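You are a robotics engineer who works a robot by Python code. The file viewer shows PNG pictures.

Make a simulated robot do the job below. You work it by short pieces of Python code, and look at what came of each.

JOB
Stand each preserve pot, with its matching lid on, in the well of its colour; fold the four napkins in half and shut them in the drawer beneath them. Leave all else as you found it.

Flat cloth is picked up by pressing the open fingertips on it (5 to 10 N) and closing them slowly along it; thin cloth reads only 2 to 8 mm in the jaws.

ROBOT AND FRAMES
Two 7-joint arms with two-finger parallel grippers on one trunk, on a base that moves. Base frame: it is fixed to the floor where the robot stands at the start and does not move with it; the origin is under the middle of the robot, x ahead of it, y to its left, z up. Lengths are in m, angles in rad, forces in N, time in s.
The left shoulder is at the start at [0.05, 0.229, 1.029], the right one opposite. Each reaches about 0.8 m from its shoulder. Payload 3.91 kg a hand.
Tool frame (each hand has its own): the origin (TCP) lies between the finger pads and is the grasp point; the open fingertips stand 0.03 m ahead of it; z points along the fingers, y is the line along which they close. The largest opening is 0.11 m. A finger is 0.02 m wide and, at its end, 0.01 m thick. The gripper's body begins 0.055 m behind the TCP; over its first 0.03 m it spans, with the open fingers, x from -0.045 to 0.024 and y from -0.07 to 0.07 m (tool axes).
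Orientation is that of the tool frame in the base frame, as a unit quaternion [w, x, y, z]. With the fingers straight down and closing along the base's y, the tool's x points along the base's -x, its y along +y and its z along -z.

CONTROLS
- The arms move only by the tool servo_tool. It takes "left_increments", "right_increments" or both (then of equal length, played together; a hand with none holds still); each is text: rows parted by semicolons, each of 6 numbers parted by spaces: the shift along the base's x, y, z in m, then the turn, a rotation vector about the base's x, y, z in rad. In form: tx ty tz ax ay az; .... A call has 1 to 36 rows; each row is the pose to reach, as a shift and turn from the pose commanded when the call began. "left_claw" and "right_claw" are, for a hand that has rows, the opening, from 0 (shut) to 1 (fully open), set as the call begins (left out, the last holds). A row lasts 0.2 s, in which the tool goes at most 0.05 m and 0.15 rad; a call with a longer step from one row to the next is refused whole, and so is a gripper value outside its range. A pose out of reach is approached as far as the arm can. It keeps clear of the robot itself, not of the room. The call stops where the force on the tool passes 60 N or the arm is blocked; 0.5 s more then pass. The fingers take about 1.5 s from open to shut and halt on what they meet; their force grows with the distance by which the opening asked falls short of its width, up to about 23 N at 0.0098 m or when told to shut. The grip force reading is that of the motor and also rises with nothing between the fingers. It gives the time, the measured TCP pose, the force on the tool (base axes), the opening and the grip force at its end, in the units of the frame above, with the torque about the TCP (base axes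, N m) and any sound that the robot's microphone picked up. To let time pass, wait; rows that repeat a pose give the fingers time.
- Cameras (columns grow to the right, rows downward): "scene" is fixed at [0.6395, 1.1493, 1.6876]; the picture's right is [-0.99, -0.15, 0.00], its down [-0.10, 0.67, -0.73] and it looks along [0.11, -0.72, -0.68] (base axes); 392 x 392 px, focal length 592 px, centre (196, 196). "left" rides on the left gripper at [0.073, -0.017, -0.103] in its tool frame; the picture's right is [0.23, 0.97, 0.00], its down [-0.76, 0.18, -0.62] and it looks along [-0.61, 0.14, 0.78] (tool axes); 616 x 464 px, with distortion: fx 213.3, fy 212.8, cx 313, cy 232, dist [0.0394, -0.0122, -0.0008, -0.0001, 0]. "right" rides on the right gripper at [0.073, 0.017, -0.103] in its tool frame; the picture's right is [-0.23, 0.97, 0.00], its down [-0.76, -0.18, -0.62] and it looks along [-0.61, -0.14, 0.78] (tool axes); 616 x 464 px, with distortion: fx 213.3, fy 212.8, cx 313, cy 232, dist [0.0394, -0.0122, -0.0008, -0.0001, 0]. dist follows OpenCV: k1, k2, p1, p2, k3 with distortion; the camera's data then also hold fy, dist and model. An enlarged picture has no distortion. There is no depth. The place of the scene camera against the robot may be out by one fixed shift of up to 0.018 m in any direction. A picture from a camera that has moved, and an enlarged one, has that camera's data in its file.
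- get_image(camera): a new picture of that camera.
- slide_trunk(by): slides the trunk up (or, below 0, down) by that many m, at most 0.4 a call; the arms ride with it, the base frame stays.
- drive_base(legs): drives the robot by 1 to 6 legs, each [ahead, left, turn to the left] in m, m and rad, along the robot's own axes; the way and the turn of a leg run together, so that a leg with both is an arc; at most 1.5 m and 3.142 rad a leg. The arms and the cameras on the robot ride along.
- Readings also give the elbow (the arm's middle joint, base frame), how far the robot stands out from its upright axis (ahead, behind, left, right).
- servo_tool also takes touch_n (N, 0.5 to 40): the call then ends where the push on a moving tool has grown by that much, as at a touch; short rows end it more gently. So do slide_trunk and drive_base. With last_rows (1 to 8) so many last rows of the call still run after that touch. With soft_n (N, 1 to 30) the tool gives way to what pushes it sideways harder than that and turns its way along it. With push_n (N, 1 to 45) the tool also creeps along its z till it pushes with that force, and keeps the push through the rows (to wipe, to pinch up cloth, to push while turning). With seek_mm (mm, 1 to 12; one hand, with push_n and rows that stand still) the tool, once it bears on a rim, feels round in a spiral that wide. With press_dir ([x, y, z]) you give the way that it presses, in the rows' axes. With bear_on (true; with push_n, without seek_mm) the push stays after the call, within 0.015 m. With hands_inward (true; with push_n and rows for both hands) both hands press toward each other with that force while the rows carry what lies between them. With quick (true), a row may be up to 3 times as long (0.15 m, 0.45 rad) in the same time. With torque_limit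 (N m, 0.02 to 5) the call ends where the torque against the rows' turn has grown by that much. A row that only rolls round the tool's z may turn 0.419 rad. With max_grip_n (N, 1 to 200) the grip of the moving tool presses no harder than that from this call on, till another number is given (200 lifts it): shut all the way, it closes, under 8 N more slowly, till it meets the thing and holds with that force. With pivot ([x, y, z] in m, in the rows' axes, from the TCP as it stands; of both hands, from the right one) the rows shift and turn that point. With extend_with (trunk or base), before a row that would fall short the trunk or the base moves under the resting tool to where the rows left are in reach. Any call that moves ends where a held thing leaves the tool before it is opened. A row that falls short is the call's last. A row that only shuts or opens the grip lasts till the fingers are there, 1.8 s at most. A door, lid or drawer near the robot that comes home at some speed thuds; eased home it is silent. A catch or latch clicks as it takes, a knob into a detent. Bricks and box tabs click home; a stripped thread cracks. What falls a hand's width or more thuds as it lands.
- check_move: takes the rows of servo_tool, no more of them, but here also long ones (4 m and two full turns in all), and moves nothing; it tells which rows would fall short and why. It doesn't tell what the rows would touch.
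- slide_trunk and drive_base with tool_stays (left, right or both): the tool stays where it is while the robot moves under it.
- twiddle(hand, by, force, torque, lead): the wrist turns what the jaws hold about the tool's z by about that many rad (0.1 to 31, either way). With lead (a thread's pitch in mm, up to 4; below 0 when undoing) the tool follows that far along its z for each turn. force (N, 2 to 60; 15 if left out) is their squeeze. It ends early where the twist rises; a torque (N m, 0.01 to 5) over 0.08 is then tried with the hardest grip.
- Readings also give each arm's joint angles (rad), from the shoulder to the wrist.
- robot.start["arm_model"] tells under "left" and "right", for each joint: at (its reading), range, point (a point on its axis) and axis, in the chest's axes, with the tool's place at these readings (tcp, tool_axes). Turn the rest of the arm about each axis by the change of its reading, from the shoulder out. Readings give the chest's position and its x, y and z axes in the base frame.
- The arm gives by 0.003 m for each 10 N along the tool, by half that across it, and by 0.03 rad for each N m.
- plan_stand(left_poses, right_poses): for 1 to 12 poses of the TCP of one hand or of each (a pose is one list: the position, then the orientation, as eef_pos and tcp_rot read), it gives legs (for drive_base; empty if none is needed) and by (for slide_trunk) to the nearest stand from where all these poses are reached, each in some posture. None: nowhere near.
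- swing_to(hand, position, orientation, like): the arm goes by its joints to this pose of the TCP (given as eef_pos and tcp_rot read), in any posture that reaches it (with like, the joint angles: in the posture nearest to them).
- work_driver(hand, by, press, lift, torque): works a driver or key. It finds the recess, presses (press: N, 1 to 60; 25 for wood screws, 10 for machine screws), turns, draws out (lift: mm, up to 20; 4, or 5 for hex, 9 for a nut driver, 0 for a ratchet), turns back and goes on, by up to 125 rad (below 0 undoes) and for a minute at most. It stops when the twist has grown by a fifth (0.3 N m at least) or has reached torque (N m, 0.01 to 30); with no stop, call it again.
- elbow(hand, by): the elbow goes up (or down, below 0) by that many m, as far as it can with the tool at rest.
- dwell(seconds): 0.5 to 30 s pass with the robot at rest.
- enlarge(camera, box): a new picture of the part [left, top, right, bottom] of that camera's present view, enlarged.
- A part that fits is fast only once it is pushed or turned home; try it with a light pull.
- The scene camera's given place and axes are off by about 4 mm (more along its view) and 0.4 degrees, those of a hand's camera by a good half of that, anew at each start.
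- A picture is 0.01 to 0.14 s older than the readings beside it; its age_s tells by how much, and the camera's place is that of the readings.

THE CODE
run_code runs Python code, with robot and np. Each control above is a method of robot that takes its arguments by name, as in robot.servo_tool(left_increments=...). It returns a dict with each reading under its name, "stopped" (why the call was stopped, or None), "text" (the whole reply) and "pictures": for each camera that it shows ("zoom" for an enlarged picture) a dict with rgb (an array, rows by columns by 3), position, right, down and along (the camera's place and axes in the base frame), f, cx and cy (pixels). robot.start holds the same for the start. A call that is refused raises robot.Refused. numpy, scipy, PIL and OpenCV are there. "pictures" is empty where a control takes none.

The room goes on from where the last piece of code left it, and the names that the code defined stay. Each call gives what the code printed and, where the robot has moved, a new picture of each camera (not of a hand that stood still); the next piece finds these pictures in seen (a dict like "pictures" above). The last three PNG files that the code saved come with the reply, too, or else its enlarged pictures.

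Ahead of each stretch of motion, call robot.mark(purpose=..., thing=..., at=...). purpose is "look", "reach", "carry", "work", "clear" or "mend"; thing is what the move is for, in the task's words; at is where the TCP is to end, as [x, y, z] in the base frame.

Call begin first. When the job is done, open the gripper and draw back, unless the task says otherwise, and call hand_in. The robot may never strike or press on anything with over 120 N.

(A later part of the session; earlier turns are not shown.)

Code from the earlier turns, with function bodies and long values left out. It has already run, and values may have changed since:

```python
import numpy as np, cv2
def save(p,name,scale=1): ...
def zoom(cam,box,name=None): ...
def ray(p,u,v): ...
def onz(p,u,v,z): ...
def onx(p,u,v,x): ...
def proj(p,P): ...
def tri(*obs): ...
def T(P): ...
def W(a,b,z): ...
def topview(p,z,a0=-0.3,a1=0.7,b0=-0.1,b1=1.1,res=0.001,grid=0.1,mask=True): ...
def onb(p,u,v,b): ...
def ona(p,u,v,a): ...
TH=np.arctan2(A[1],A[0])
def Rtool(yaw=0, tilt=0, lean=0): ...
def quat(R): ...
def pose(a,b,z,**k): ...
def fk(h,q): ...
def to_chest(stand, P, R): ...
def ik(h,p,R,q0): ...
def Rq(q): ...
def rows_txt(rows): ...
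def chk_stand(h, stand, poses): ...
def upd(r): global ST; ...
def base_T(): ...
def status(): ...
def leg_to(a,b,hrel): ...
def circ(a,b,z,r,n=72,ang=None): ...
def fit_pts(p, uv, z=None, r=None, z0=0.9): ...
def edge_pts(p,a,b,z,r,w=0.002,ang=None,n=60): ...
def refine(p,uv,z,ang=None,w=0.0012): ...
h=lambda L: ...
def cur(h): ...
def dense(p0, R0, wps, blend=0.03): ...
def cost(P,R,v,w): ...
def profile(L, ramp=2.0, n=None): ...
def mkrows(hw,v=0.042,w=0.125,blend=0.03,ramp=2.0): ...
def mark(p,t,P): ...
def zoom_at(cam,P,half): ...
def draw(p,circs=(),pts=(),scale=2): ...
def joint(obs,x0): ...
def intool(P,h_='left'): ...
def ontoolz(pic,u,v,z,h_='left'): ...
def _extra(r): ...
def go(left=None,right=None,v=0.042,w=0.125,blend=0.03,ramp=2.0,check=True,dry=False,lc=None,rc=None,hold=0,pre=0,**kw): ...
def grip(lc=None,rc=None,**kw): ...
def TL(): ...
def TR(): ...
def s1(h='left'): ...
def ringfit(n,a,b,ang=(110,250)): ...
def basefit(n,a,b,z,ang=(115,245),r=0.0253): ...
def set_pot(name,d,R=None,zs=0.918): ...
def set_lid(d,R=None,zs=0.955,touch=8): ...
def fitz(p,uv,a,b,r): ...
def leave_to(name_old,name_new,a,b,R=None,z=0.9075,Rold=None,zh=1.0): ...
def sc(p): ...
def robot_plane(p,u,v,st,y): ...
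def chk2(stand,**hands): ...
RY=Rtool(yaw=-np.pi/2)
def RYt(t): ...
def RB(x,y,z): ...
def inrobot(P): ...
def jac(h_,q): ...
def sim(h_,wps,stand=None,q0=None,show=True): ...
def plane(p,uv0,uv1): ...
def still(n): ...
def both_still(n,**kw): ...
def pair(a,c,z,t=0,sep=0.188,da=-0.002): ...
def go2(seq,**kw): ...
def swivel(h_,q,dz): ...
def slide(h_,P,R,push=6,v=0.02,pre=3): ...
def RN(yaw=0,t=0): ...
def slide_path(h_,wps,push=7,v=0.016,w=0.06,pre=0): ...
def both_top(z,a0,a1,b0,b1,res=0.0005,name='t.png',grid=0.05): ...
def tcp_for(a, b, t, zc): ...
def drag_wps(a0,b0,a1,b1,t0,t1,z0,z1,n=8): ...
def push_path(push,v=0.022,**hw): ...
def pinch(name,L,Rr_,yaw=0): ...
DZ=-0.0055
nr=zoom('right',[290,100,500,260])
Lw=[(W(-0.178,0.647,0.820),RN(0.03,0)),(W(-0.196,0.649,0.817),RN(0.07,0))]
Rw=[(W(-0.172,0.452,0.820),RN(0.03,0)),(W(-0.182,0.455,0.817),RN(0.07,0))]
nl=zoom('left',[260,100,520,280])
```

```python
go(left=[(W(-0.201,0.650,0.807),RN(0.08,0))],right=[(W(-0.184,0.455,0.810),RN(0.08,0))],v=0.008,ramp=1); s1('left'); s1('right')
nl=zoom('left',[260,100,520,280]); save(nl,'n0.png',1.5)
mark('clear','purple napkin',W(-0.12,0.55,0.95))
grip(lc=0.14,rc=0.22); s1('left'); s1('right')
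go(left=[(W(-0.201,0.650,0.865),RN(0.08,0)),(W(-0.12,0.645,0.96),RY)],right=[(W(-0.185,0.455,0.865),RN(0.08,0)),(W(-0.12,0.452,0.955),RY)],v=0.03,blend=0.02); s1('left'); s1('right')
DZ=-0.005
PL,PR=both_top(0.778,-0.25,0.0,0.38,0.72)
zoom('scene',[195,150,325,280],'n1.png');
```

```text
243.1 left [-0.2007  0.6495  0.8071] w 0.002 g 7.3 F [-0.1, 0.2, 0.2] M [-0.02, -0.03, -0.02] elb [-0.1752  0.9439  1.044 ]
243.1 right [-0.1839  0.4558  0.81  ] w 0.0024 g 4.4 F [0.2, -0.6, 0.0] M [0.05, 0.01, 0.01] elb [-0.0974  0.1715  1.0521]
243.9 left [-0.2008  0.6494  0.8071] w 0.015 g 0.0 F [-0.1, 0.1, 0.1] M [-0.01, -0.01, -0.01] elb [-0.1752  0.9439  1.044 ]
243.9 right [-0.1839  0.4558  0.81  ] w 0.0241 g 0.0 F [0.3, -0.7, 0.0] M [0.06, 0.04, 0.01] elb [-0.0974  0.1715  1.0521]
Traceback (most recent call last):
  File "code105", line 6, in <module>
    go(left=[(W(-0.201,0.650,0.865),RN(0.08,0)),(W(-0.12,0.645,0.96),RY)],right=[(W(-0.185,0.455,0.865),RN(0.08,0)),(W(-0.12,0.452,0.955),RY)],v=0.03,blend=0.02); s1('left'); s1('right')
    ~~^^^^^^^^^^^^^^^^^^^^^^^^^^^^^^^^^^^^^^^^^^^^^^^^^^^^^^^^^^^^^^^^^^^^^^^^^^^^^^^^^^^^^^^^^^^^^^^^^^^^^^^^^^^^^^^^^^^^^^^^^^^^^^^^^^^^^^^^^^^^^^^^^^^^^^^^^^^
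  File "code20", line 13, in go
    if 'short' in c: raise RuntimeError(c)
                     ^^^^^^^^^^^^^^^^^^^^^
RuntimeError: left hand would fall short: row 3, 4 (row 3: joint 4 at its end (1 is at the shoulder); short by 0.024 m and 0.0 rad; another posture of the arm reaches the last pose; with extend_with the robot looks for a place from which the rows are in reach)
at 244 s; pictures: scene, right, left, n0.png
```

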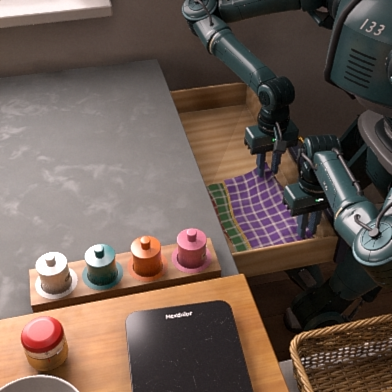

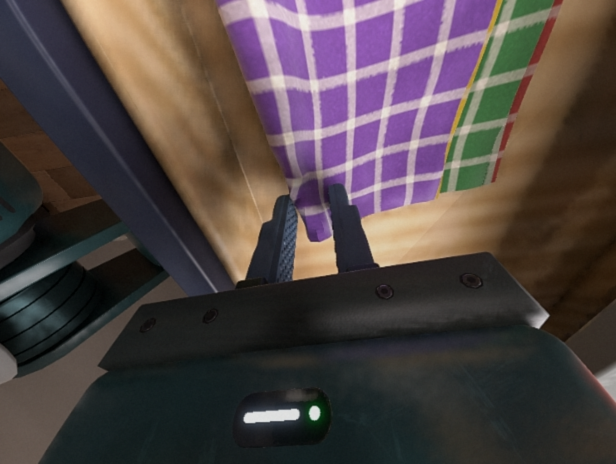

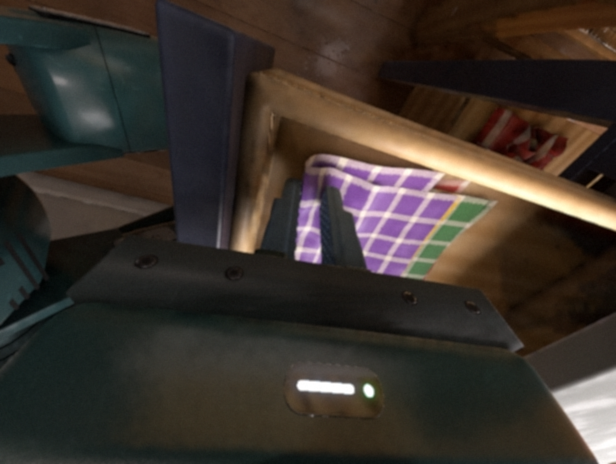

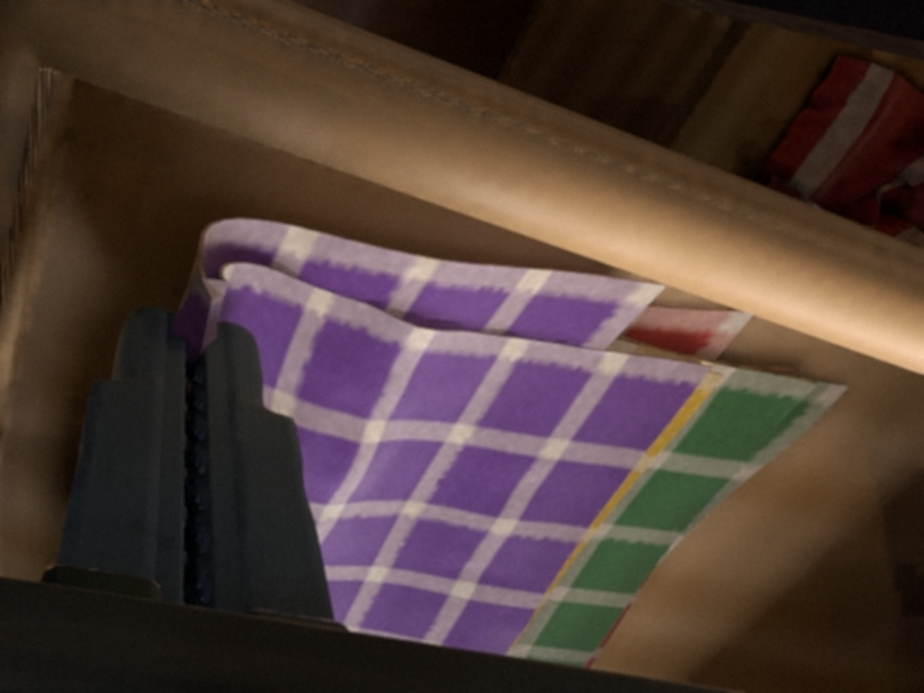

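```python
status()
import inspect
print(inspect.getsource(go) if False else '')
print(TL(), TR(), base_T())
```

```text
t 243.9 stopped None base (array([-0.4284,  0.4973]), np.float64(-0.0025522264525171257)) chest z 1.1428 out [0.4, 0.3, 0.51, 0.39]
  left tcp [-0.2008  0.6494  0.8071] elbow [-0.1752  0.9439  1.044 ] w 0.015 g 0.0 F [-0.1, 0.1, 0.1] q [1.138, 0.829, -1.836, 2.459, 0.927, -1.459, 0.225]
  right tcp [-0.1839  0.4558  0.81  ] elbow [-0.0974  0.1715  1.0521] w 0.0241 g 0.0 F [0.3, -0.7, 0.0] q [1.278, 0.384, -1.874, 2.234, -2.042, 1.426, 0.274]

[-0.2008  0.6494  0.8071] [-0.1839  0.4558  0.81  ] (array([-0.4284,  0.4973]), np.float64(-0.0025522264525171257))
at 244 s; pictures: none, as the robot has not moved
```

```python
import inspect
Rl=cur('left')[1]; Rr=cur('right')[1]
print(cur('left'))
```

```text
(array([0.5311, 0.2459, 0.8071]), Rotation.from_matrix(array([[-0.4551,  0.8904,  0.0014],
                            [ 0.8904,  0.4551,  0.0062],
                            [ 0.0048,  0.0041, -1.    ]])))
at 244 s; pictures: none, as the robot has not moved
```

```python
R0=RN(0.08,0)
cands={
 'A':([(W(-0.199,0.65,0.832),R0),(W(-0.16,0.65,0.885),R0),(W(-0.10,0.65,0.97),R0)],
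      [(W(-0.183,0.456,0.835),R0),(W(-0.16,0.456,0.885),R0),(W(-0.10,0.456,0.97),R0)]),
 'B':([(W(-0.195,0.65,0.832),R0),(W(-0.15,0.65,0.885),R0),(W(-0.08,0.65,0.97),R0)],
      [(W(-0.183,0.456,0.835),R0),(W(-0.15,0.456,0.885),R0),(W(-0.08,0.456,0.97),R0)]),
}
for k,(l,r) in cands.items():
    print(k)
    try:
        go(left=l,right=r,dry=True)
    except Exception as e: print('ERR',str(e)[:600])
```

```text
A
7 every row is in reach
B
7 every row is in reach
at 244 s; pictures: scene
```

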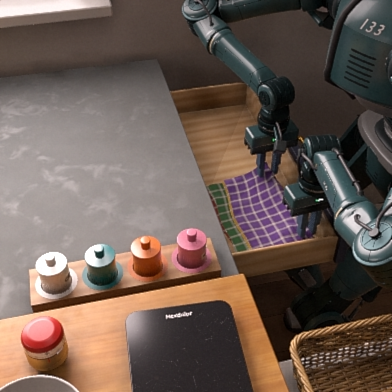

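```python
R0=RN(0.08,0)
l=[(W(-0.197,0.65,0.845),R0),(W(-0.16,0.65,0.895),R0),(W(-0.11,0.65,0.97),R0)]
r_=[(W(-0.182,0.456,0.848),R0),(W(-0.16,0.456,0.895),R0),(W(-0.11,0.456,0.97),R0)]
try:
    go(left=l,right=r_,dry=True,blend=0.015,v=0.03)
    mark('clear','purple napkin',l[-1][0])
    r=go(left=l,right=r_,blend=0.015,v=0.03)
    status()
except Exception as e: print('ERR',str(e)[:800])
```

```text
9 every row is in reach
t 246.2 stopped None base (array([-0.4284,  0.4973]), np.float64(-0.0025522264525171257)) chest z 1.1428 out [0.39, 0.3, 0.51, 0.4]
  left tcp [-0.1103  0.6496  0.9701] elbow [-0.1547  0.9462  1.1379] w 0.015 g 0.0 F [0.0, 0.1, 0.2] q [1.538, 0.841, -1.468, 2.323, 1.616, -1.641, -0.007]
  right tcp [-0.1098  0.4551  0.9703] elbow [-0.0892  0.1551  1.145 ] w 0.0241 g 0.1 F [0.7, -0.4, -0.3] q [1.574, 0.443, -1.513, 2.152, -1.538, 1.62, 0.058]
at 246 s; pictures: scene, right, left
```

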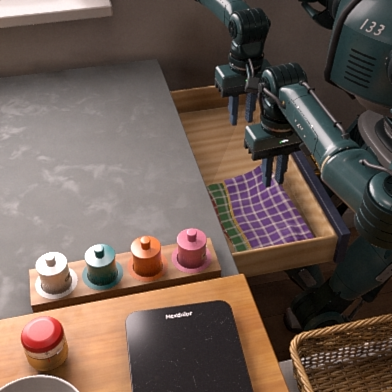

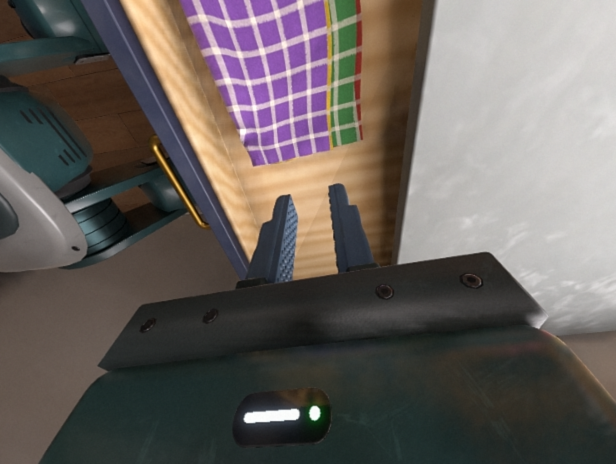

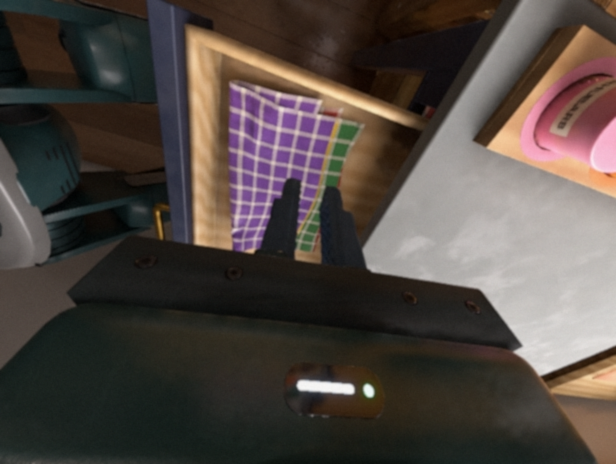

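```python
both_top(0.778,-0.25,0,0.38,0.72)
zoom('scene',[195,150,325,280],'z1.png')
zoom('right',[160,0,400,180],'z2.png')
```

```text
at 246 s; pictures: t.png, z1.png, z2.png
```

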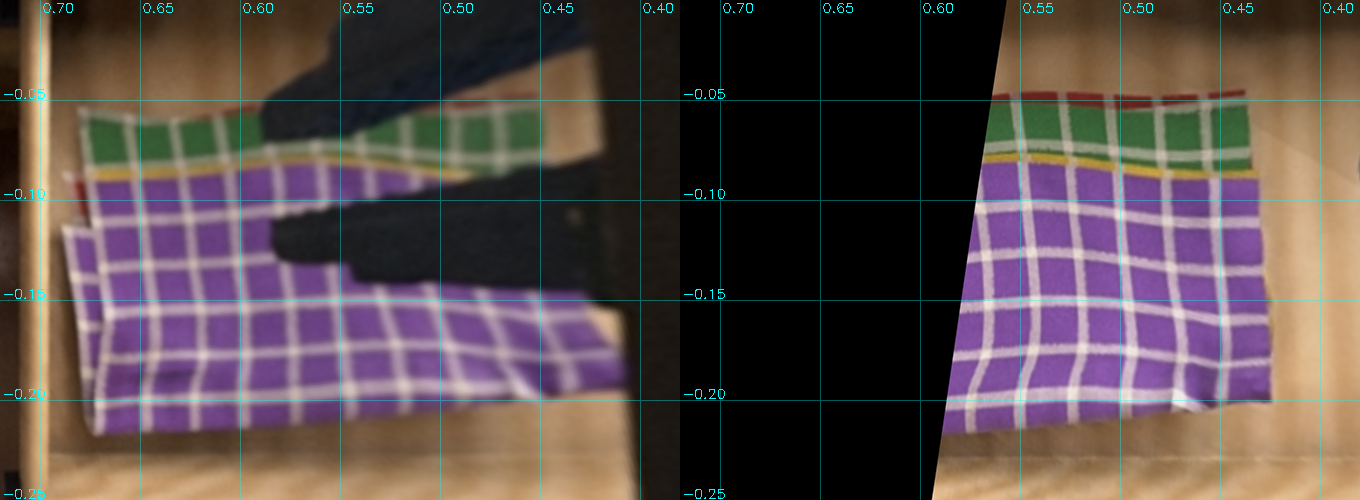

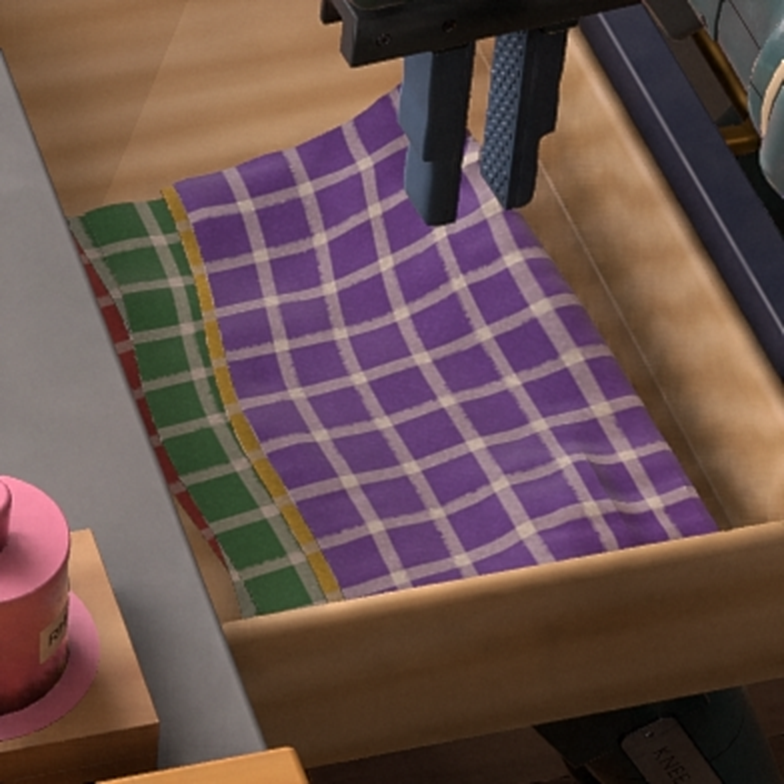

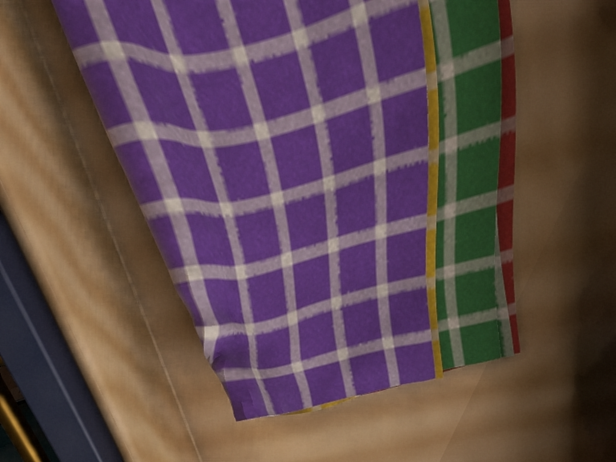

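```python
zl=zoom('left',[205,60,385,260],'z1.png')
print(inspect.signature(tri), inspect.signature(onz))
print(type(zl))
```

```text
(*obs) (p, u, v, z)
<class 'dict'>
at 246 s; pictures: z1.png
```

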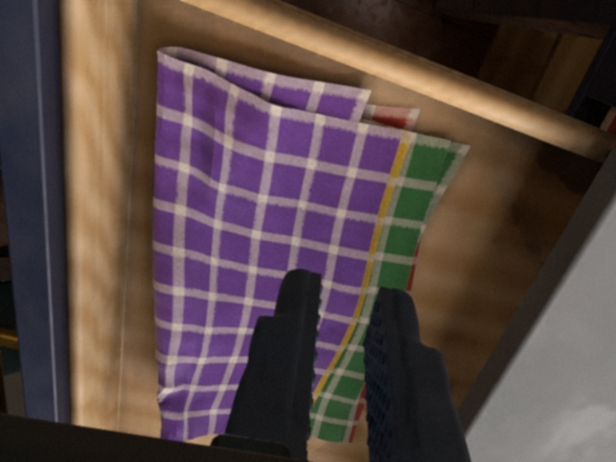

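```python
for z in (0.765,0.772,0.78):
    A=onz(zl,370,90,z); B=onz(zl,403,141,z); print(z,A,B,np.linalg.norm(np.array(A)-np.array(B)))
zr=zoom('right',[160,0,400,180],'z2.png')
print('near right corner',tri((zl,163,438),(zr,236,420)))
print('pucker',tri((zl,162,397),(zr,205,335)))
zl2=zoom('left',[290,85,370,145],'z3.png')
```

```text
0.765 [0.5989 0.3151 0.765 ] [0.6293 0.3086 0.765 ] 0.031071507708837383
0.772 [0.5982 0.3156 0.772 ] [0.6279 0.3093 0.772 ] 0.030365795333880004
0.78 [0.5974 0.3163 0.78  ] [0.6263 0.3101 0.78  ] 0.029559266905357238
near right corner (array([0.6236, 0.0534, 0.8048]), [0.0013, 0.0013])
pucker (array([0.606 , 0.089 , 0.8041]), [0.0, 0.0])
at 246 s; pictures: z2.png, z3.png
```

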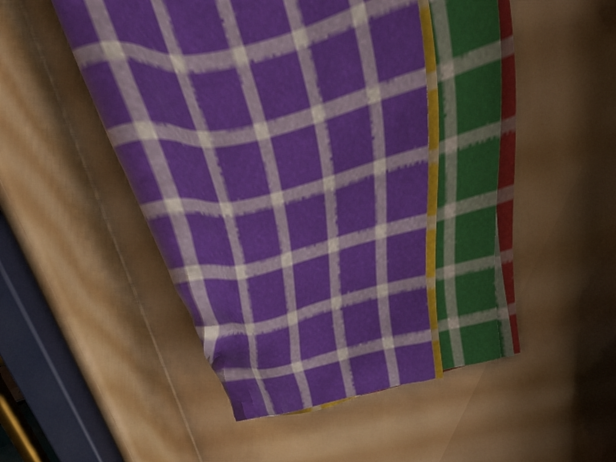

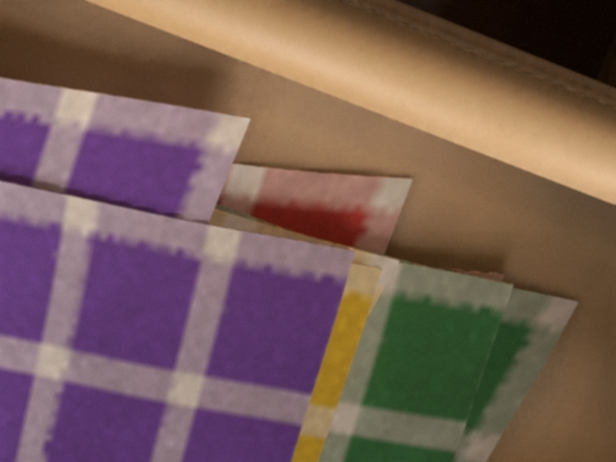

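```python
t=0.68
def hp(a,back=0.014): return W(a-back*np.sin(t),0.41,0.7815+back*np.cos(t))
for st in [(-0.61,0.497,0),(-0.63,0.497,0),(-0.65,0.497,0)]:
    print('stand',st)
    wps=[(W(-0.11+st[0]+0.428,0.455,0.97),RN(0.08,0)),(hp(-0.305,0.075),RYt(t)),(hp(-0.305),RYt(t)),(hp(-0.18),RYt(t)),(hp(-0.040),RYt(t)),(hp(-0.042,0.10),RYt(t))]
    try:
        sim('right',wps,stand=st)
    except Exception as e: print('sim',e)
    try:
        print(chk2(st,right=wps))
    except Exception as e: print('chk',e)
```

```text
stand (-0.61, 0.497, 0)
sim tuple index out of range
chk tuple index out of range
stand (-0.63, 0.497, 0)
sim tuple index out of range
chk tuple index out of range
stand (-0.65, 0.497, 0)
sim tuple index out of range
chk tuple index out of range
at 246 s; pictures: none, as the robot has not moved
```

```python
import dis, traceback
try: sim('right',wps,stand=st)
except Exception: print(traceback.format_exc()[-900:])
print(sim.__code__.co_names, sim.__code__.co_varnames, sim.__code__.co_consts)
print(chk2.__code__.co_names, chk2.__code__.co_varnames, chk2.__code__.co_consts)
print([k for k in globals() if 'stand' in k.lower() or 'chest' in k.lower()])
```

```text
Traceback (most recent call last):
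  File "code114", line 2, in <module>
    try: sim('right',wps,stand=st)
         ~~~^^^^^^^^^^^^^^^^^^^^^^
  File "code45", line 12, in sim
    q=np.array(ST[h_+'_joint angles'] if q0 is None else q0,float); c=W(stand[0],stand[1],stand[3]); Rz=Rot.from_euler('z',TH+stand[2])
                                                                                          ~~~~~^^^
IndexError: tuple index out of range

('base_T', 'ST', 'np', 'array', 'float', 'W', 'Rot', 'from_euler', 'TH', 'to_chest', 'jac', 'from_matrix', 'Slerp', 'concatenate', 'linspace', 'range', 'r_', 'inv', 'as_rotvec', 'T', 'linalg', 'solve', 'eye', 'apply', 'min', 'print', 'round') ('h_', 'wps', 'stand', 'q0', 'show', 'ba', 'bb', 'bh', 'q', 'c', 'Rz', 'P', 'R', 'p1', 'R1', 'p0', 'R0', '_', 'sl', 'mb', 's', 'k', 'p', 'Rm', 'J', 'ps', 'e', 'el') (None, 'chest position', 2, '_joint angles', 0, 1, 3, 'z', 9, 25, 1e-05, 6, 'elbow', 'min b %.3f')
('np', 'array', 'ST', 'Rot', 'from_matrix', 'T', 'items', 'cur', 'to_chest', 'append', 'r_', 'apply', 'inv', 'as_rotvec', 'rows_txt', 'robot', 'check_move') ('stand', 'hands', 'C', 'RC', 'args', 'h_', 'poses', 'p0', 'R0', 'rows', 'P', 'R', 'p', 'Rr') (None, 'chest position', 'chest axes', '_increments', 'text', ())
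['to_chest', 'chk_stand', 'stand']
at 246 s; pictures: none, as the robot has not moved
```

```python
for st in [(-0.61,0.497,0,1.1428),(-0.63,0.497,0,1.1428),(-0.65,0.497,0,1.1428)]:
    print('stand',st)
    wps=[(W(-0.11+st[0]+0.428,0.455,0.97),RN(0.08,0)),(hp(-0.305,0.075),RYt(t)),(hp(-0.305),RYt(t)),(hp(-0.18),RYt(t)),(hp(-0.040),RYt(t)),(hp(-0.042,0.10),RYt(t))]
    try:
        sim('right',wps,stand=st)
    except Exception as e: print('sim',e)
    try:
        print(chk2(st,right=wps))
    except Exception as e: print('chk',e)
print([j['range'] for j in robot.start['arm_model']['right']['joints']] if 'joints' in robot.start['arm_model']['right'] else robot.start['arm_model']['right'].keys())
```

```text
stand (-0.61, 0.497, 0, 1.1428)
[0.9372 0.9401 1.0971] elbow [1.0973 1.1078 1.2065] min b 1.003 [ 2.05  0.08 -1.07  1.99 -0.9   1.8   0.46]
[0.723  0.7242 0.8849] elbow [1.0588 1.0632 1.2336] min b 1.063 [ 2.4  -0.62 -1.45  2.43 -1.47  1.5   1.48]
[0.7268 0.7286 0.8674] elbow [1.0626 1.0673 1.2332] min b 1.063 [ 2.39 -0.59 -1.59  2.43 -1.57  1.42  1.45]
[0.86   0.8637 0.9649] elbow [1.1153 1.1233 1.2768] min b 1.071 [ 2.38 -0.11 -1.57  2.38 -1.49  1.47  0.92]
[1.0091 1.015  1.0741] elbow [1.1139 1.1233 1.2799] min b 1.123 [ 2.38  0.15 -1.54  2.08 -1.43  1.55  0.36]
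[1.0015 1.0066 1.0973] elbow [1.1141 1.123  1.2956] min b 1.123 [ 2.45  0.15 -1.45  2.1  -1.32  1.6   0.4 ]
right hand would fall short: row 1, 2, 3, 4, 5, 6 (row 1: the arm would meet the robot's body; short by 0.012 m and 0.0 rad; the last pose is in reach with the trunk moved by 0.05 m; with extend_with the robot looks for a place from which the rows are in reach)
stand (-0.63, 0.497, 0, 1.1428)
[0.9159 0.9185 1.0815] elbow [1.076  1.0862 1.1909] min b 0.981 [ 2.05  0.08 -1.07  1.99 -0.9   1.8   0.46]
[0.723  0.7242 0.8849] elbow [1.0519 1.0568 1.2254] min b 1.057 [ 2.37 -0.53 -1.45  2.44 -1.46  1.53  1.41]
[0.7268 0.7286 0.8674] elbow [1.0553 1.0604 1.2234] min b 1.057 [ 2.36 -0.51 -1.59  2.44 -1.57  1.46  1.38]
[0.86   0.8637 0.9649] elbow [1.0951 1.1033 1.2578] min b 1.064 [ 2.36 -0.06 -1.55  2.35 -1.49  1.5   0.83]
[1.0091 1.015  1.0741] elbow [1.0917 1.1009 1.2599] min b 1.101 [ 2.36  0.16 -1.52  2.02 -1.44  1.58  0.29]
[1.0015 1.0066 1.0973] elbow [1.0923 1.1011 1.2757] min b 1.101 [ 2.43  0.16 -1.43  2.04 -1.33  1.63  0.33]
right hand would fall short: row 1, 2, 3, 4, 5 (row 1: the arm would meet the robot's body; short by 0.012 m and 0.0 rad; the last pose is in reach with the trunk moved by 0.05 m; with extend_with the robot looks for a place from which the rows are in reach)
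stand (-0.65, 0.497, 0, 1.1428)
[0.8946 0.8969 1.0659] elbow [1.0547 1.0646 1.1753] min b 0.960 [ 2.05  0.08 -1.07  1.99 -0.9   1.8   0.46]
[0.723  0.7242 0.8849] elbow [1.0426 1.0479 1.2151] min b 1.048 [ 2.35 -0.45 -1.45  2.44 -1.45  1.55  1.33]
[0.7268 0.7286 0.8674] elbow [1.0453 1.0509 1.2113] min b 1.048 [ 2.33 -0.42 -1.59  2.44 -1.56  1.49  1.29]
[0.86   0.8637 0.9649] elbow [1.0737 1.0819 1.2378] min b 1.054 [ 2.33 -0.01 -1.53  2.31 -1.49  1.54  0.75]
[1.0091 1.015  1.0741] elbow [1.0696 1.0786 1.2401] min b 1.079 [ 2.34  0.17 -1.5   1.96 -1.45  1.61  0.22]
[1.0015 1.0066 1.0973] elbow [1.0706 1.0793 1.256 ] min b 1.079 [ 2.41  0.17 -1.42  1.98 -1.35  1.67  0.26]
right hand would fall short: row 1, 2, 3, 4, 5 (row 1: the arm would meet the robot's body; short by 0.012 m and 0.0 rad; another posture of the arm reaches the last pose; with extend_with the robot looks for a place from which the rows are in reach)
dict_keys(['at', 'range', 'point', 'axis', 'slides', 'tcp', 'tool_axes'])
at 246 s; pictures: scene
```

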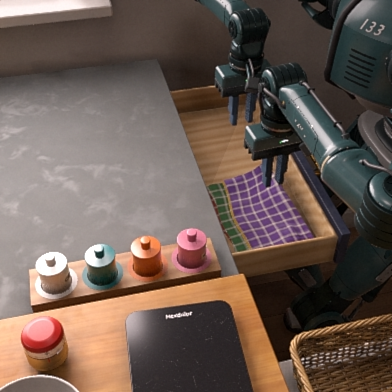

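```python
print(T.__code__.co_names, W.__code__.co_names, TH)
A=np.array([np.cos(TH),np.sin(TH),0.]); B=np.array([-np.sin(TH),np.cos(TH),0.])
print(T(np.array([0.5311,0.2459,0.8071])), 'expect -0.2008 0.6494', W(-0.2008,0.6494,0.8071))
status()
import types
used=set()
for k,f in list(globals().items()):
    if isinstance(f,types.FunctionType) and f.__code__.co_filename.startswith('code'):
        for n in ('l','r_','t','z','st','R0','Rl','Rr','wps','zl','zr','zl2','cands','k','fn','hp','f'):
            if any(i.opname=='LOAD_GLOBAL' and i.argval==n for i in dis.get_instructions(f)): used.add((k,n))
print(used)
```

```text
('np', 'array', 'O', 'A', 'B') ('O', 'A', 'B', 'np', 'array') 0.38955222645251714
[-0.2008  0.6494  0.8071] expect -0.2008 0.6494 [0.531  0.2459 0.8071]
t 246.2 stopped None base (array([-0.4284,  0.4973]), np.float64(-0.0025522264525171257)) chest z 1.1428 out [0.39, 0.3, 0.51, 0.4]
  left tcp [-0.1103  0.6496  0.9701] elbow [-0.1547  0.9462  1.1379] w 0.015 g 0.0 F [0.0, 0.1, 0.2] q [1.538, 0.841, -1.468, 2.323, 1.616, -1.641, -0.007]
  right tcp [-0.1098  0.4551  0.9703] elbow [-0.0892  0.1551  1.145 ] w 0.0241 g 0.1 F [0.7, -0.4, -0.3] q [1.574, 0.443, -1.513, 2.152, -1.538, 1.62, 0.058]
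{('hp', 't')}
at 246 s; pictures: none, as the robot has not moved
```

```python
TT=0.68
def hp(a,back=0.014,b=0.41,z=0.7815): return W(a-back*np.sin(TT),b,z+back*np.cos(TT))
for st in [(-0.61,0.497,0,1.1428),(-0.63,0.497,0,1.1428),(-0.65,0.497,0,1.1428),(-0.68,0.497,0,1.1428)]:
    print('stand',st)
    wps=[(W(-0.11+st[0]+0.428,0.455,0.97),RN(0.08,0)),(hp(-0.305,0.075),RYt(TT)),(hp(-0.305),RYt(TT)),(hp(-0.18),RYt(TT)),(hp(-0.040),RYt(TT)),(hp(-0.042,0.10),RYt(TT))]
    try:
        sim('right',wps,stand=st)
    except Exception as e: print('sim',e)
    try:
        print(chk2(st,right=wps))
    except Exception as e: print('chk',e)
print(robot.start['arm_model']['right']['range'])
```

```text
stand (-0.61, 0.497, 0, 1.1428)
[-0.292  0.455  0.97 ] elbow [-0.2705  0.1555  1.1447] min b 0.153 [ 1.57  0.43 -1.51  2.14 -1.54  1.62  0.06]
[-0.3522  0.41    0.8398] elbow [-0.2721  0.1946  1.0524] min b 0.150 [ 1.31  0.29 -2.2   2.51 -2.78  1.89  0.76]
[-0.3138  0.41    0.7924] elbow [-0.276  0.18   1.053] min b 0.180 [ 1.31  0.34 -2.27  2.33 -2.86  1.67  0.72]
[-0.1888  0.41    0.7924] elbow [-0.2729  0.1577  1.0998] min b 0.158 [ 1.46  0.42 -2.2   2.04 -2.71  1.29  0.5 ]
[-0.0488  0.41    0.7924] elbow [-0.2631  0.1821  1.1119] min b 0.158 [ 1.5   0.33 -2.15  1.55 -2.48  0.93  0.2 ]
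[-0.1049  0.41    0.8593] elbow [-0.2717  0.1533  1.1562] min b 0.153 [ 1.65  0.43 -2.12  1.89 -2.44  1.11  0.27]
right hand would fall short: row 2, 3 (row 2: the arm would meet the robot's body; short by 0.03 m and 0.14 rad; another posture of the arm reaches the last pose; with extend_with the robot looks for a place from which the rows are in reach)
stand (-0.63, 0.497, 0, 1.1428)
[-0.312  0.455  0.97 ] elbow [-0.2905  0.1555  1.1447] min b 0.153 [ 1.57  0.43 -1.51  2.14 -1.54  1.62  0.06]
[-0.3522  0.41    0.8398] elbow [-0.2951  0.1772  1.0587] min b 0.148 [ 1.32  0.35 -2.17  2.48 -2.78  1.82  0.69]
[-0.3138  0.41    0.7924] elbow [-0.2999  0.1663  1.0552] min b 0.166 [ 1.31  0.38 -2.23  2.29 -2.86  1.62  0.64]
[-0.1888  0.41    0.7924] elbow [-0.2956  0.1526  1.095 ] min b 0.152 [ 1.44  0.43 -2.15  1.98 -2.69  1.25  0.43]
[-0.0488  0.41    0.7924] elbow [-0.2833  0.1852  1.1034] min b 0.153 [ 1.47  0.33 -2.11  1.46 -2.45  0.9   0.12]
[-0.1049  0.41    0.8593] elbow [-0.2916  0.1529  1.1476] min b 0.153 [ 1.62  0.44 -2.08  1.82 -2.42  1.09  0.19]
right hand would fall short: row 2 (row 2: the arm would meet the robot's body; short by 0.005 m and 0.017 rad; another posture of the arm reaches the last pose; with extend_with the robot looks for a place from which the rows are in reach)
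stand (-0.65, 0.497, 0, 1.1428)
[-0.332  0.455  0.97 ] elbow [-0.3105  0.1555  1.1447] min b 0.153 [ 1.57  0.43 -1.51  2.14 -1.54  1.62  0.06]
[-0.3522  0.41    0.8398] elbow [-0.3187  0.1627  1.064 ] min b 0.146 [ 1.33  0.4  -2.13  2.44 -2.77  1.76  0.62]
[-0.3138  0.41    0.7924] elbow [-0.3235  0.1556  1.0568] min b 0.156 [ 1.31  0.42 -2.18  2.25 -2.85  1.56  0.58]
[-0.1888  0.41    0.7924] elbow [-0.3175  0.1499  1.0907] min b 0.147 [ 1.42  0.45 -2.11  1.92 -2.68  1.21  0.36]
[-0.0488  0.41    0.7924] elbow [-0.3029  0.1906  1.0956] min b 0.151 [ 1.44  0.31 -2.06  1.37 -2.42  0.87  0.03]
[-0.1049  0.41    0.8593] elbow [-0.3109  0.1546  1.1399] min b 0.155 [ 1.59  0.43 -2.04  1.74 -2.4   1.07  0.12]
every row is in reach
stand (-0.68, 0.497, 0, 1.1428)
[-0.362  0.455  0.97 ] elbow [-0.3405  0.1555  1.1447] min b 0.153 [ 1.57  0.43 -1.51  2.14 -1.54  1.62  0.06]
[-0.3522  0.41    0.8398] elbow [-0.3538  0.1459  1.07  ] min b 0.141 [ 1.35  0.46 -2.07  2.38 -2.76  1.67  0.52]
[-0.3138  0.41    0.7924] elbow [-0.3579  0.1441  1.0585] min b 0.144 [ 1.31  0.47 -2.12  2.19 -2.82  1.48  0.48]
[-0.1888  0.41    0.7924] elbow [-0.3487  0.1496  1.085 ] min b 0.142 [ 1.4   0.45 -2.05  1.82 -2.64  1.15  0.26]
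[-0.0488  0.41    0.7924] elbow [-0.3319  0.2031  1.0845] min b 0.151 [ 1.41  0.27 -2.01  1.21 -2.35  0.82 -0.11]
[-0.1049  0.41    0.8593] elbow [-0.3389  0.1606  1.1297] min b 0.161 [ 1.55  0.41 -1.98  1.61 -2.37  1.03  0.01]
every row is in reach
[[-1.15192, 2.96706], [-0.40143, 2.56563], [-2.56563, 2.56563], [0.03491, 2.51327], [-2.86234, 2.86234], [-2.00713, 2.00713], [-3.00197, 3.00197]]
at 246 s; pictures: scene
```

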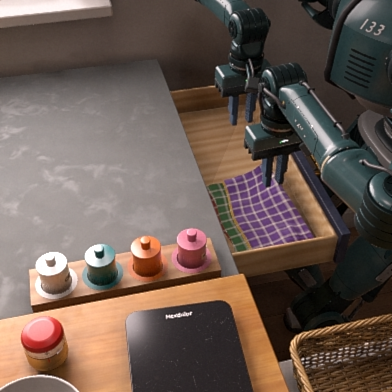

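```python
print('start stand',T(np.zeros(3)))
leg=leg_to(-0.66,0.497,0); print(leg)
assert abs(leg[0]+0.232)<0.01 and abs(leg[1])<0.01
mark('reach','drawer',W(-0.342,0.455,0.97))
r=upd(robot.drive_base(legs=[[leg[0],0,0]]))
status()
```

```text
start stand [-0.7854  0.6236  0.    ]
[-0.23164858949773431, -0.0006208468685629849, 0.0025522264525171257]
t 248.2 stopped None base (array([-0.6607,  0.501 ]), np.float64(0.001447773547482878)) chest z 1.143 out [0.39, 0.3, 0.51, 0.4]
  left tcp [-0.3446  0.6517  0.9702] elbow [-0.3907  0.9479  1.1379] w 0.015 g 0.1 F [-0.1, 0.2, 0.3] q [1.538, 0.843, -1.468, 2.323, 1.614, -1.641, -0.007]
  right tcp [-0.3436  0.4572  0.9707] elbow [-0.3202  0.158   1.1449] w 0.0241 g 0.0 F [-0.1, -0.2, -0.2] q [1.576, 0.44, -1.513, 2.152, -1.538, 1.62, 0.061]
at 248 s; pictures: scene, right, left
```

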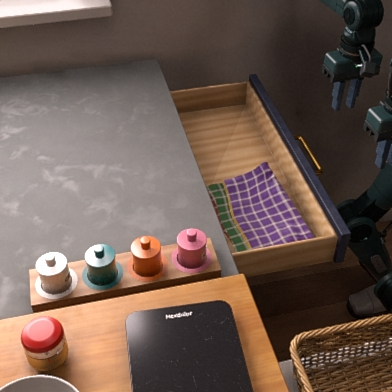

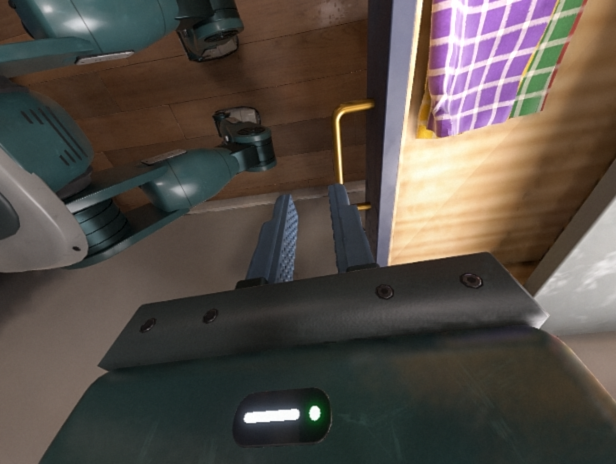

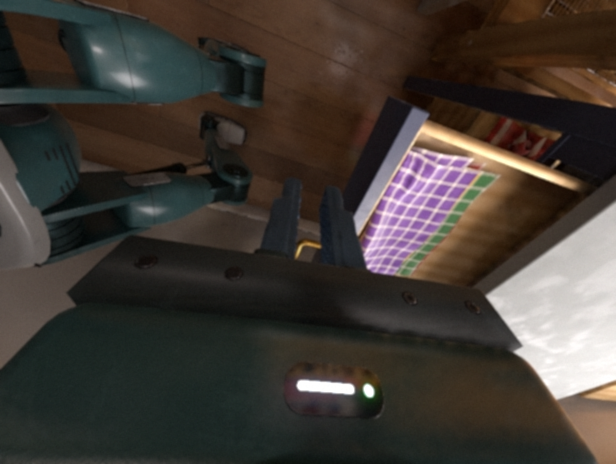

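```python
zh=zoom('right',[300,70,430,230],'z1.png')
pr=seen['right']
for uv in [(338,125),(340,178),(372,104),(369,206)]:
    print(uv,T(onz(pr,uv[0],uv[1],0.7815)))
```

```text
(338, 125) [-0.3099  0.4643  0.7815]
(340, 178) [-0.3119  0.3939  0.7815]
(372, 104) [-0.2689  0.4805  0.7815]
(369, 206) [-0.2693  0.3394  0.7815]
at 248 s; pictures: z1.png
```

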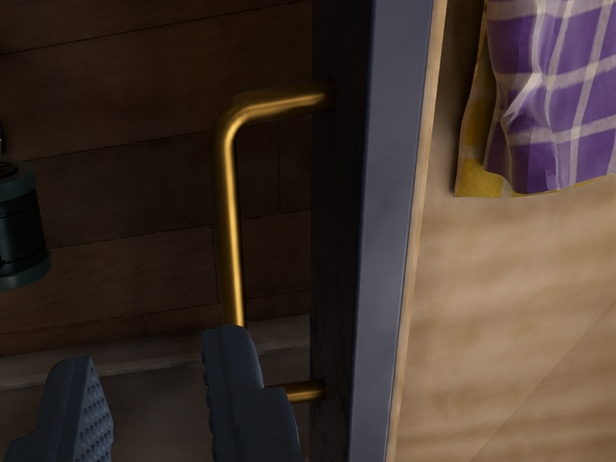

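```python
AB=-0.309
wps=[(hp(AB,0.075),RYt(TT)),(hp(AB),RYt(TT))]
go(right=wps,dry=True,blend=0.02)
mark('reach','drawer handle',wps[-1][0])
r=go(right=wps,rc=0.32,blend=0.02,v=0.035)
status()
```

```text
9 every row is in reach
t 250.5 stopped None base (array([-0.6612,  0.5009]), np.float64(0.001447773547482878)) chest z 1.1432 out [0.39, 0.3, 0.51, 0.42]
  left tcp [-0.3449  0.6516  0.97  ] elbow [-0.3917  0.9484  1.138 ] w 0.015 g 0.0 F [0.0, 0.3, 0.3] q [1.538, 0.843, -1.468, 2.323, 1.614, -1.641, -0.007]
  right tcp [-0.3179  0.4099  0.7919] elbow [-0.337   0.1519  1.0568] w 0.0354 g 0.1 F [0.3, -0.9, -0.7] q [1.306, 0.45, -2.169, 2.243, -2.854, 1.541, 0.55]
at 251 s; pictures: scene, right
```

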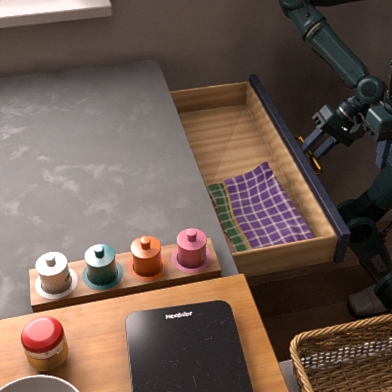

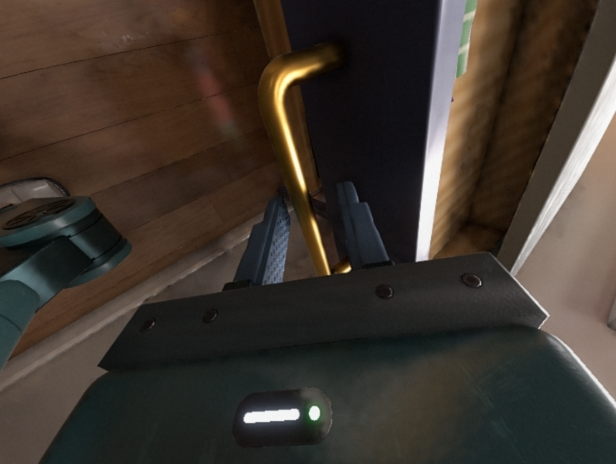

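```python
pr=seen['right']
print([T(onz(pr,u,v,0.7815)).round(4) for u,v in [(278,130),(300,200),(318,255)]])
mark('work','drawer',hp(-0.075))
r=grip(None,0.0)
status()
```

```text
[array([-0.3156,  0.4608,  0.7815]), array([-0.3154,  0.4209,  0.7815]), array([-0.3146,  0.3723,  0.7815])]
t 251.3 stopped None base (array([-0.6636,  0.4994]), np.float64(0.002447773547482879)) chest z 1.1431 out [0.39, 0.3, 0.51, 0.42]
  left tcp [-0.345   0.6515  0.9702] elbow [-0.3917  0.9484  1.138 ] w 0.015 g 0.1 F [0.1, 0.3, 0.3] q [1.538, 0.843, -1.468, 2.323, 1.614, -1.641, -0.007]
  right tcp [-0.3204  0.4101  0.7902] elbow [-0.338   0.1523  1.0559] w 0.0119 g 23.1 F [-4.2, -1.5, -1.2] q [1.302, 0.45, -2.173, 2.243, -2.852, 1.538, 0.55]
at 251 s; pictures: scene, right
```

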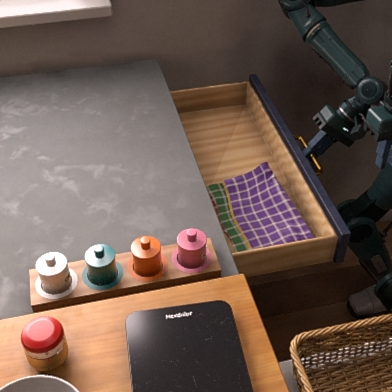

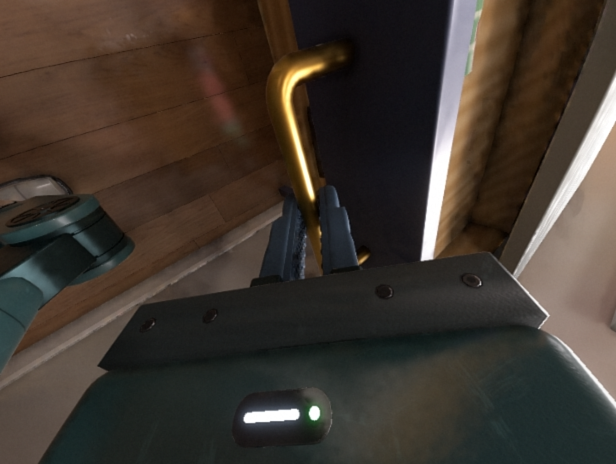

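```python
P1=W(-0.075,0.410,0.791)
go(right=[(P1,RYt(TT))],dry=True,v=0.025)
mark('work','drawer',P1)
r=go(right=[(P1,RYt(TT))],v=0.025)
status(); print(r['text'][-400:])
```

```text
12 every row is in reach
t 254.1 stopped None base (array([-0.6635,  0.4994]), np.float64(0.002447773547482879)) chest z 1.143 out [0.62, 0.3, 0.51, 0.39]
  left tcp [-0.3451  0.6514  0.9701] elbow [-0.3917  0.9484  1.138 ] w 0.015 g 0.0 F [0.0, 0.2, 0.1] q [1.538, 0.843, -1.468, 2.323, 1.614, -1.641, -0.005]
  right tcp [-0.0786  0.4093  0.7886] elbow [-0.3167  0.1829  1.0941] w 0.0119 g 23.0 F [-8.4, -6.3, -2.5] q [1.438, 0.347, -2.063, 1.452, -2.457, 0.906, 0.066]
47, -2.063, 1.452, -2.457, 0.906, 0.066]
right_elbow: [0.601, -0.2297, 1.0941]
right joints allow a turn about the tool's z of: [3.491, -3.491]
trunk travel left (down, up): [-0.363, 0.14]
robot x, y, heading: [0.16, -0.0686, 0.392]
stands out: [0.62, 0.3, 0.51, 0.39]
chest position: [0.1616, -0.0672, 1.143]
chest axes: [[0.9241, 0.3821, 0.0002], [-0.3821, 0.9241, 0.0002], [-0.0001, -0.0003, 1.0]]
at 254 s; pictures: scene, right
```

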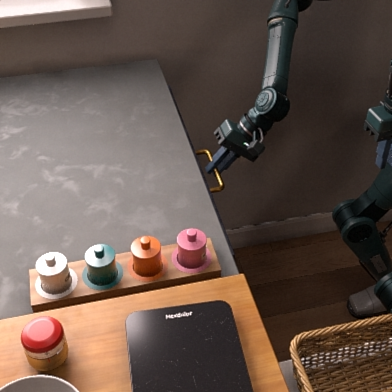

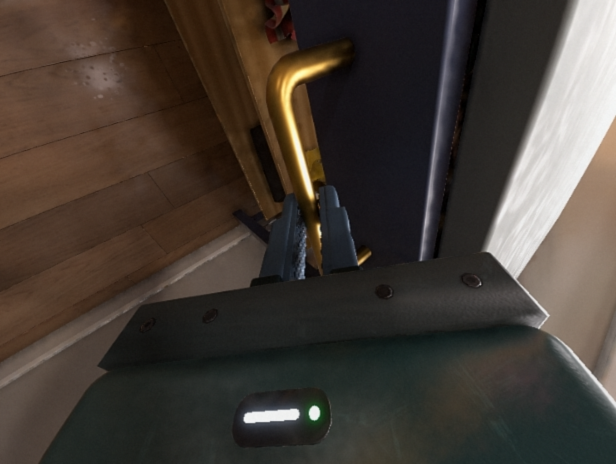

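```python
rows=[np.r_[A*0.004*(i+1),0,0,0] for i in range(11)]
mark('work','drawer',W(-0.05,0.41,0.79))
r=upd(robot.servo_tool(right_increments=rows_txt(rows),touch_n=9))
status(); print(r['text'][:500])
```

```text
t 256.5 stopped stopped in row 10 (right hand): the force on the tool changed by as much as was asked; the commanded pose now lies on the row's line, as far along as the tool got base (array([-0.6633,  0.4994]), np.float64(0.002447773547482879)) chest z 1.1431 out [0.64, 0.3, 0.51, 0.38]
  left tcp [-0.345   0.6516  0.97  ] elbow [-0.3917  0.9484  1.138 ] w 0.015 g 0.1 F [0.0, 0.4, 0.1] q [1.538, 0.843, -1.468, 2.323, 1.614, -1.641, -0.007]
  right tcp [-0.0502  0.4091  0.7884] elbow [-0.3138  0.1952  1.0901] w 0.0119 g 22.9 F [-1.1, -2.3, 2.1] q [1.426, 0.305, -2.046, 1.316, -2.388, 0.845, -0.031]
t: 256.5
left_eef_pos: [0.3968, 0.1932, 0.97]
left_tcp_rot: [-0.001, 0.521, 0.854, -0.004]
left_contact_force: [0.0, 0.4, 0.1]
left_ft_torque: [-0.05, -0.01, -0.01]
left_gripper_width: 0.015
left_grip_force: 0.1
left_joint angles: [1.538, 0.843, -1.468, 2.323, 1.614, -1.641, -0.007]
left_elbow: [0.2409, 0.45, 1.138]
right_eef_pos: [0.7616, 0.0808, 0.7884]
right_tcp_rot: [0.184, 0.524, 0.786, 0.272]
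right_contact_force: [-1.1, -2.3, 2.1]
right_ft_torque: [0.08, -0.06, 0.14]
right_gripper_width: 0
at 256 s; pictures: scene, right
```

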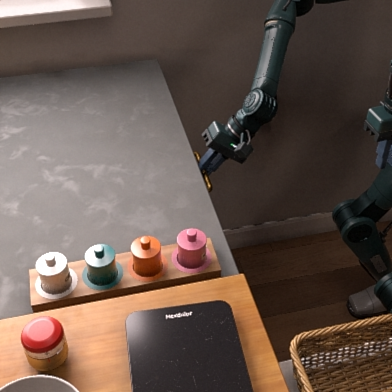

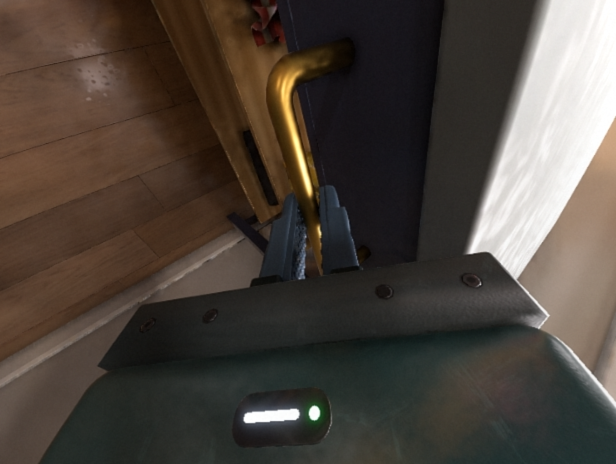

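```python
print([x for x in r['text'].split('\n') if 'sound' in x.lower() or 'heard' in x.lower() or 'click' in x.lower() or 'thud' in x.lower()])
zoom('right',[230,0,520,220],'z1.png')
pl=robot.get_image(camera='left')['pictures']['left']
save(pl['rgb'],'z2.png') if False else None
from PIL import Image
Image.fromarray(pl['rgb']).save('z2.png')
zoom('scene',[160,110,280,270],'z3.png')
```

```text
['heard: thud']
at 256 s; pictures: z1.png, z2.png, z3.png
```

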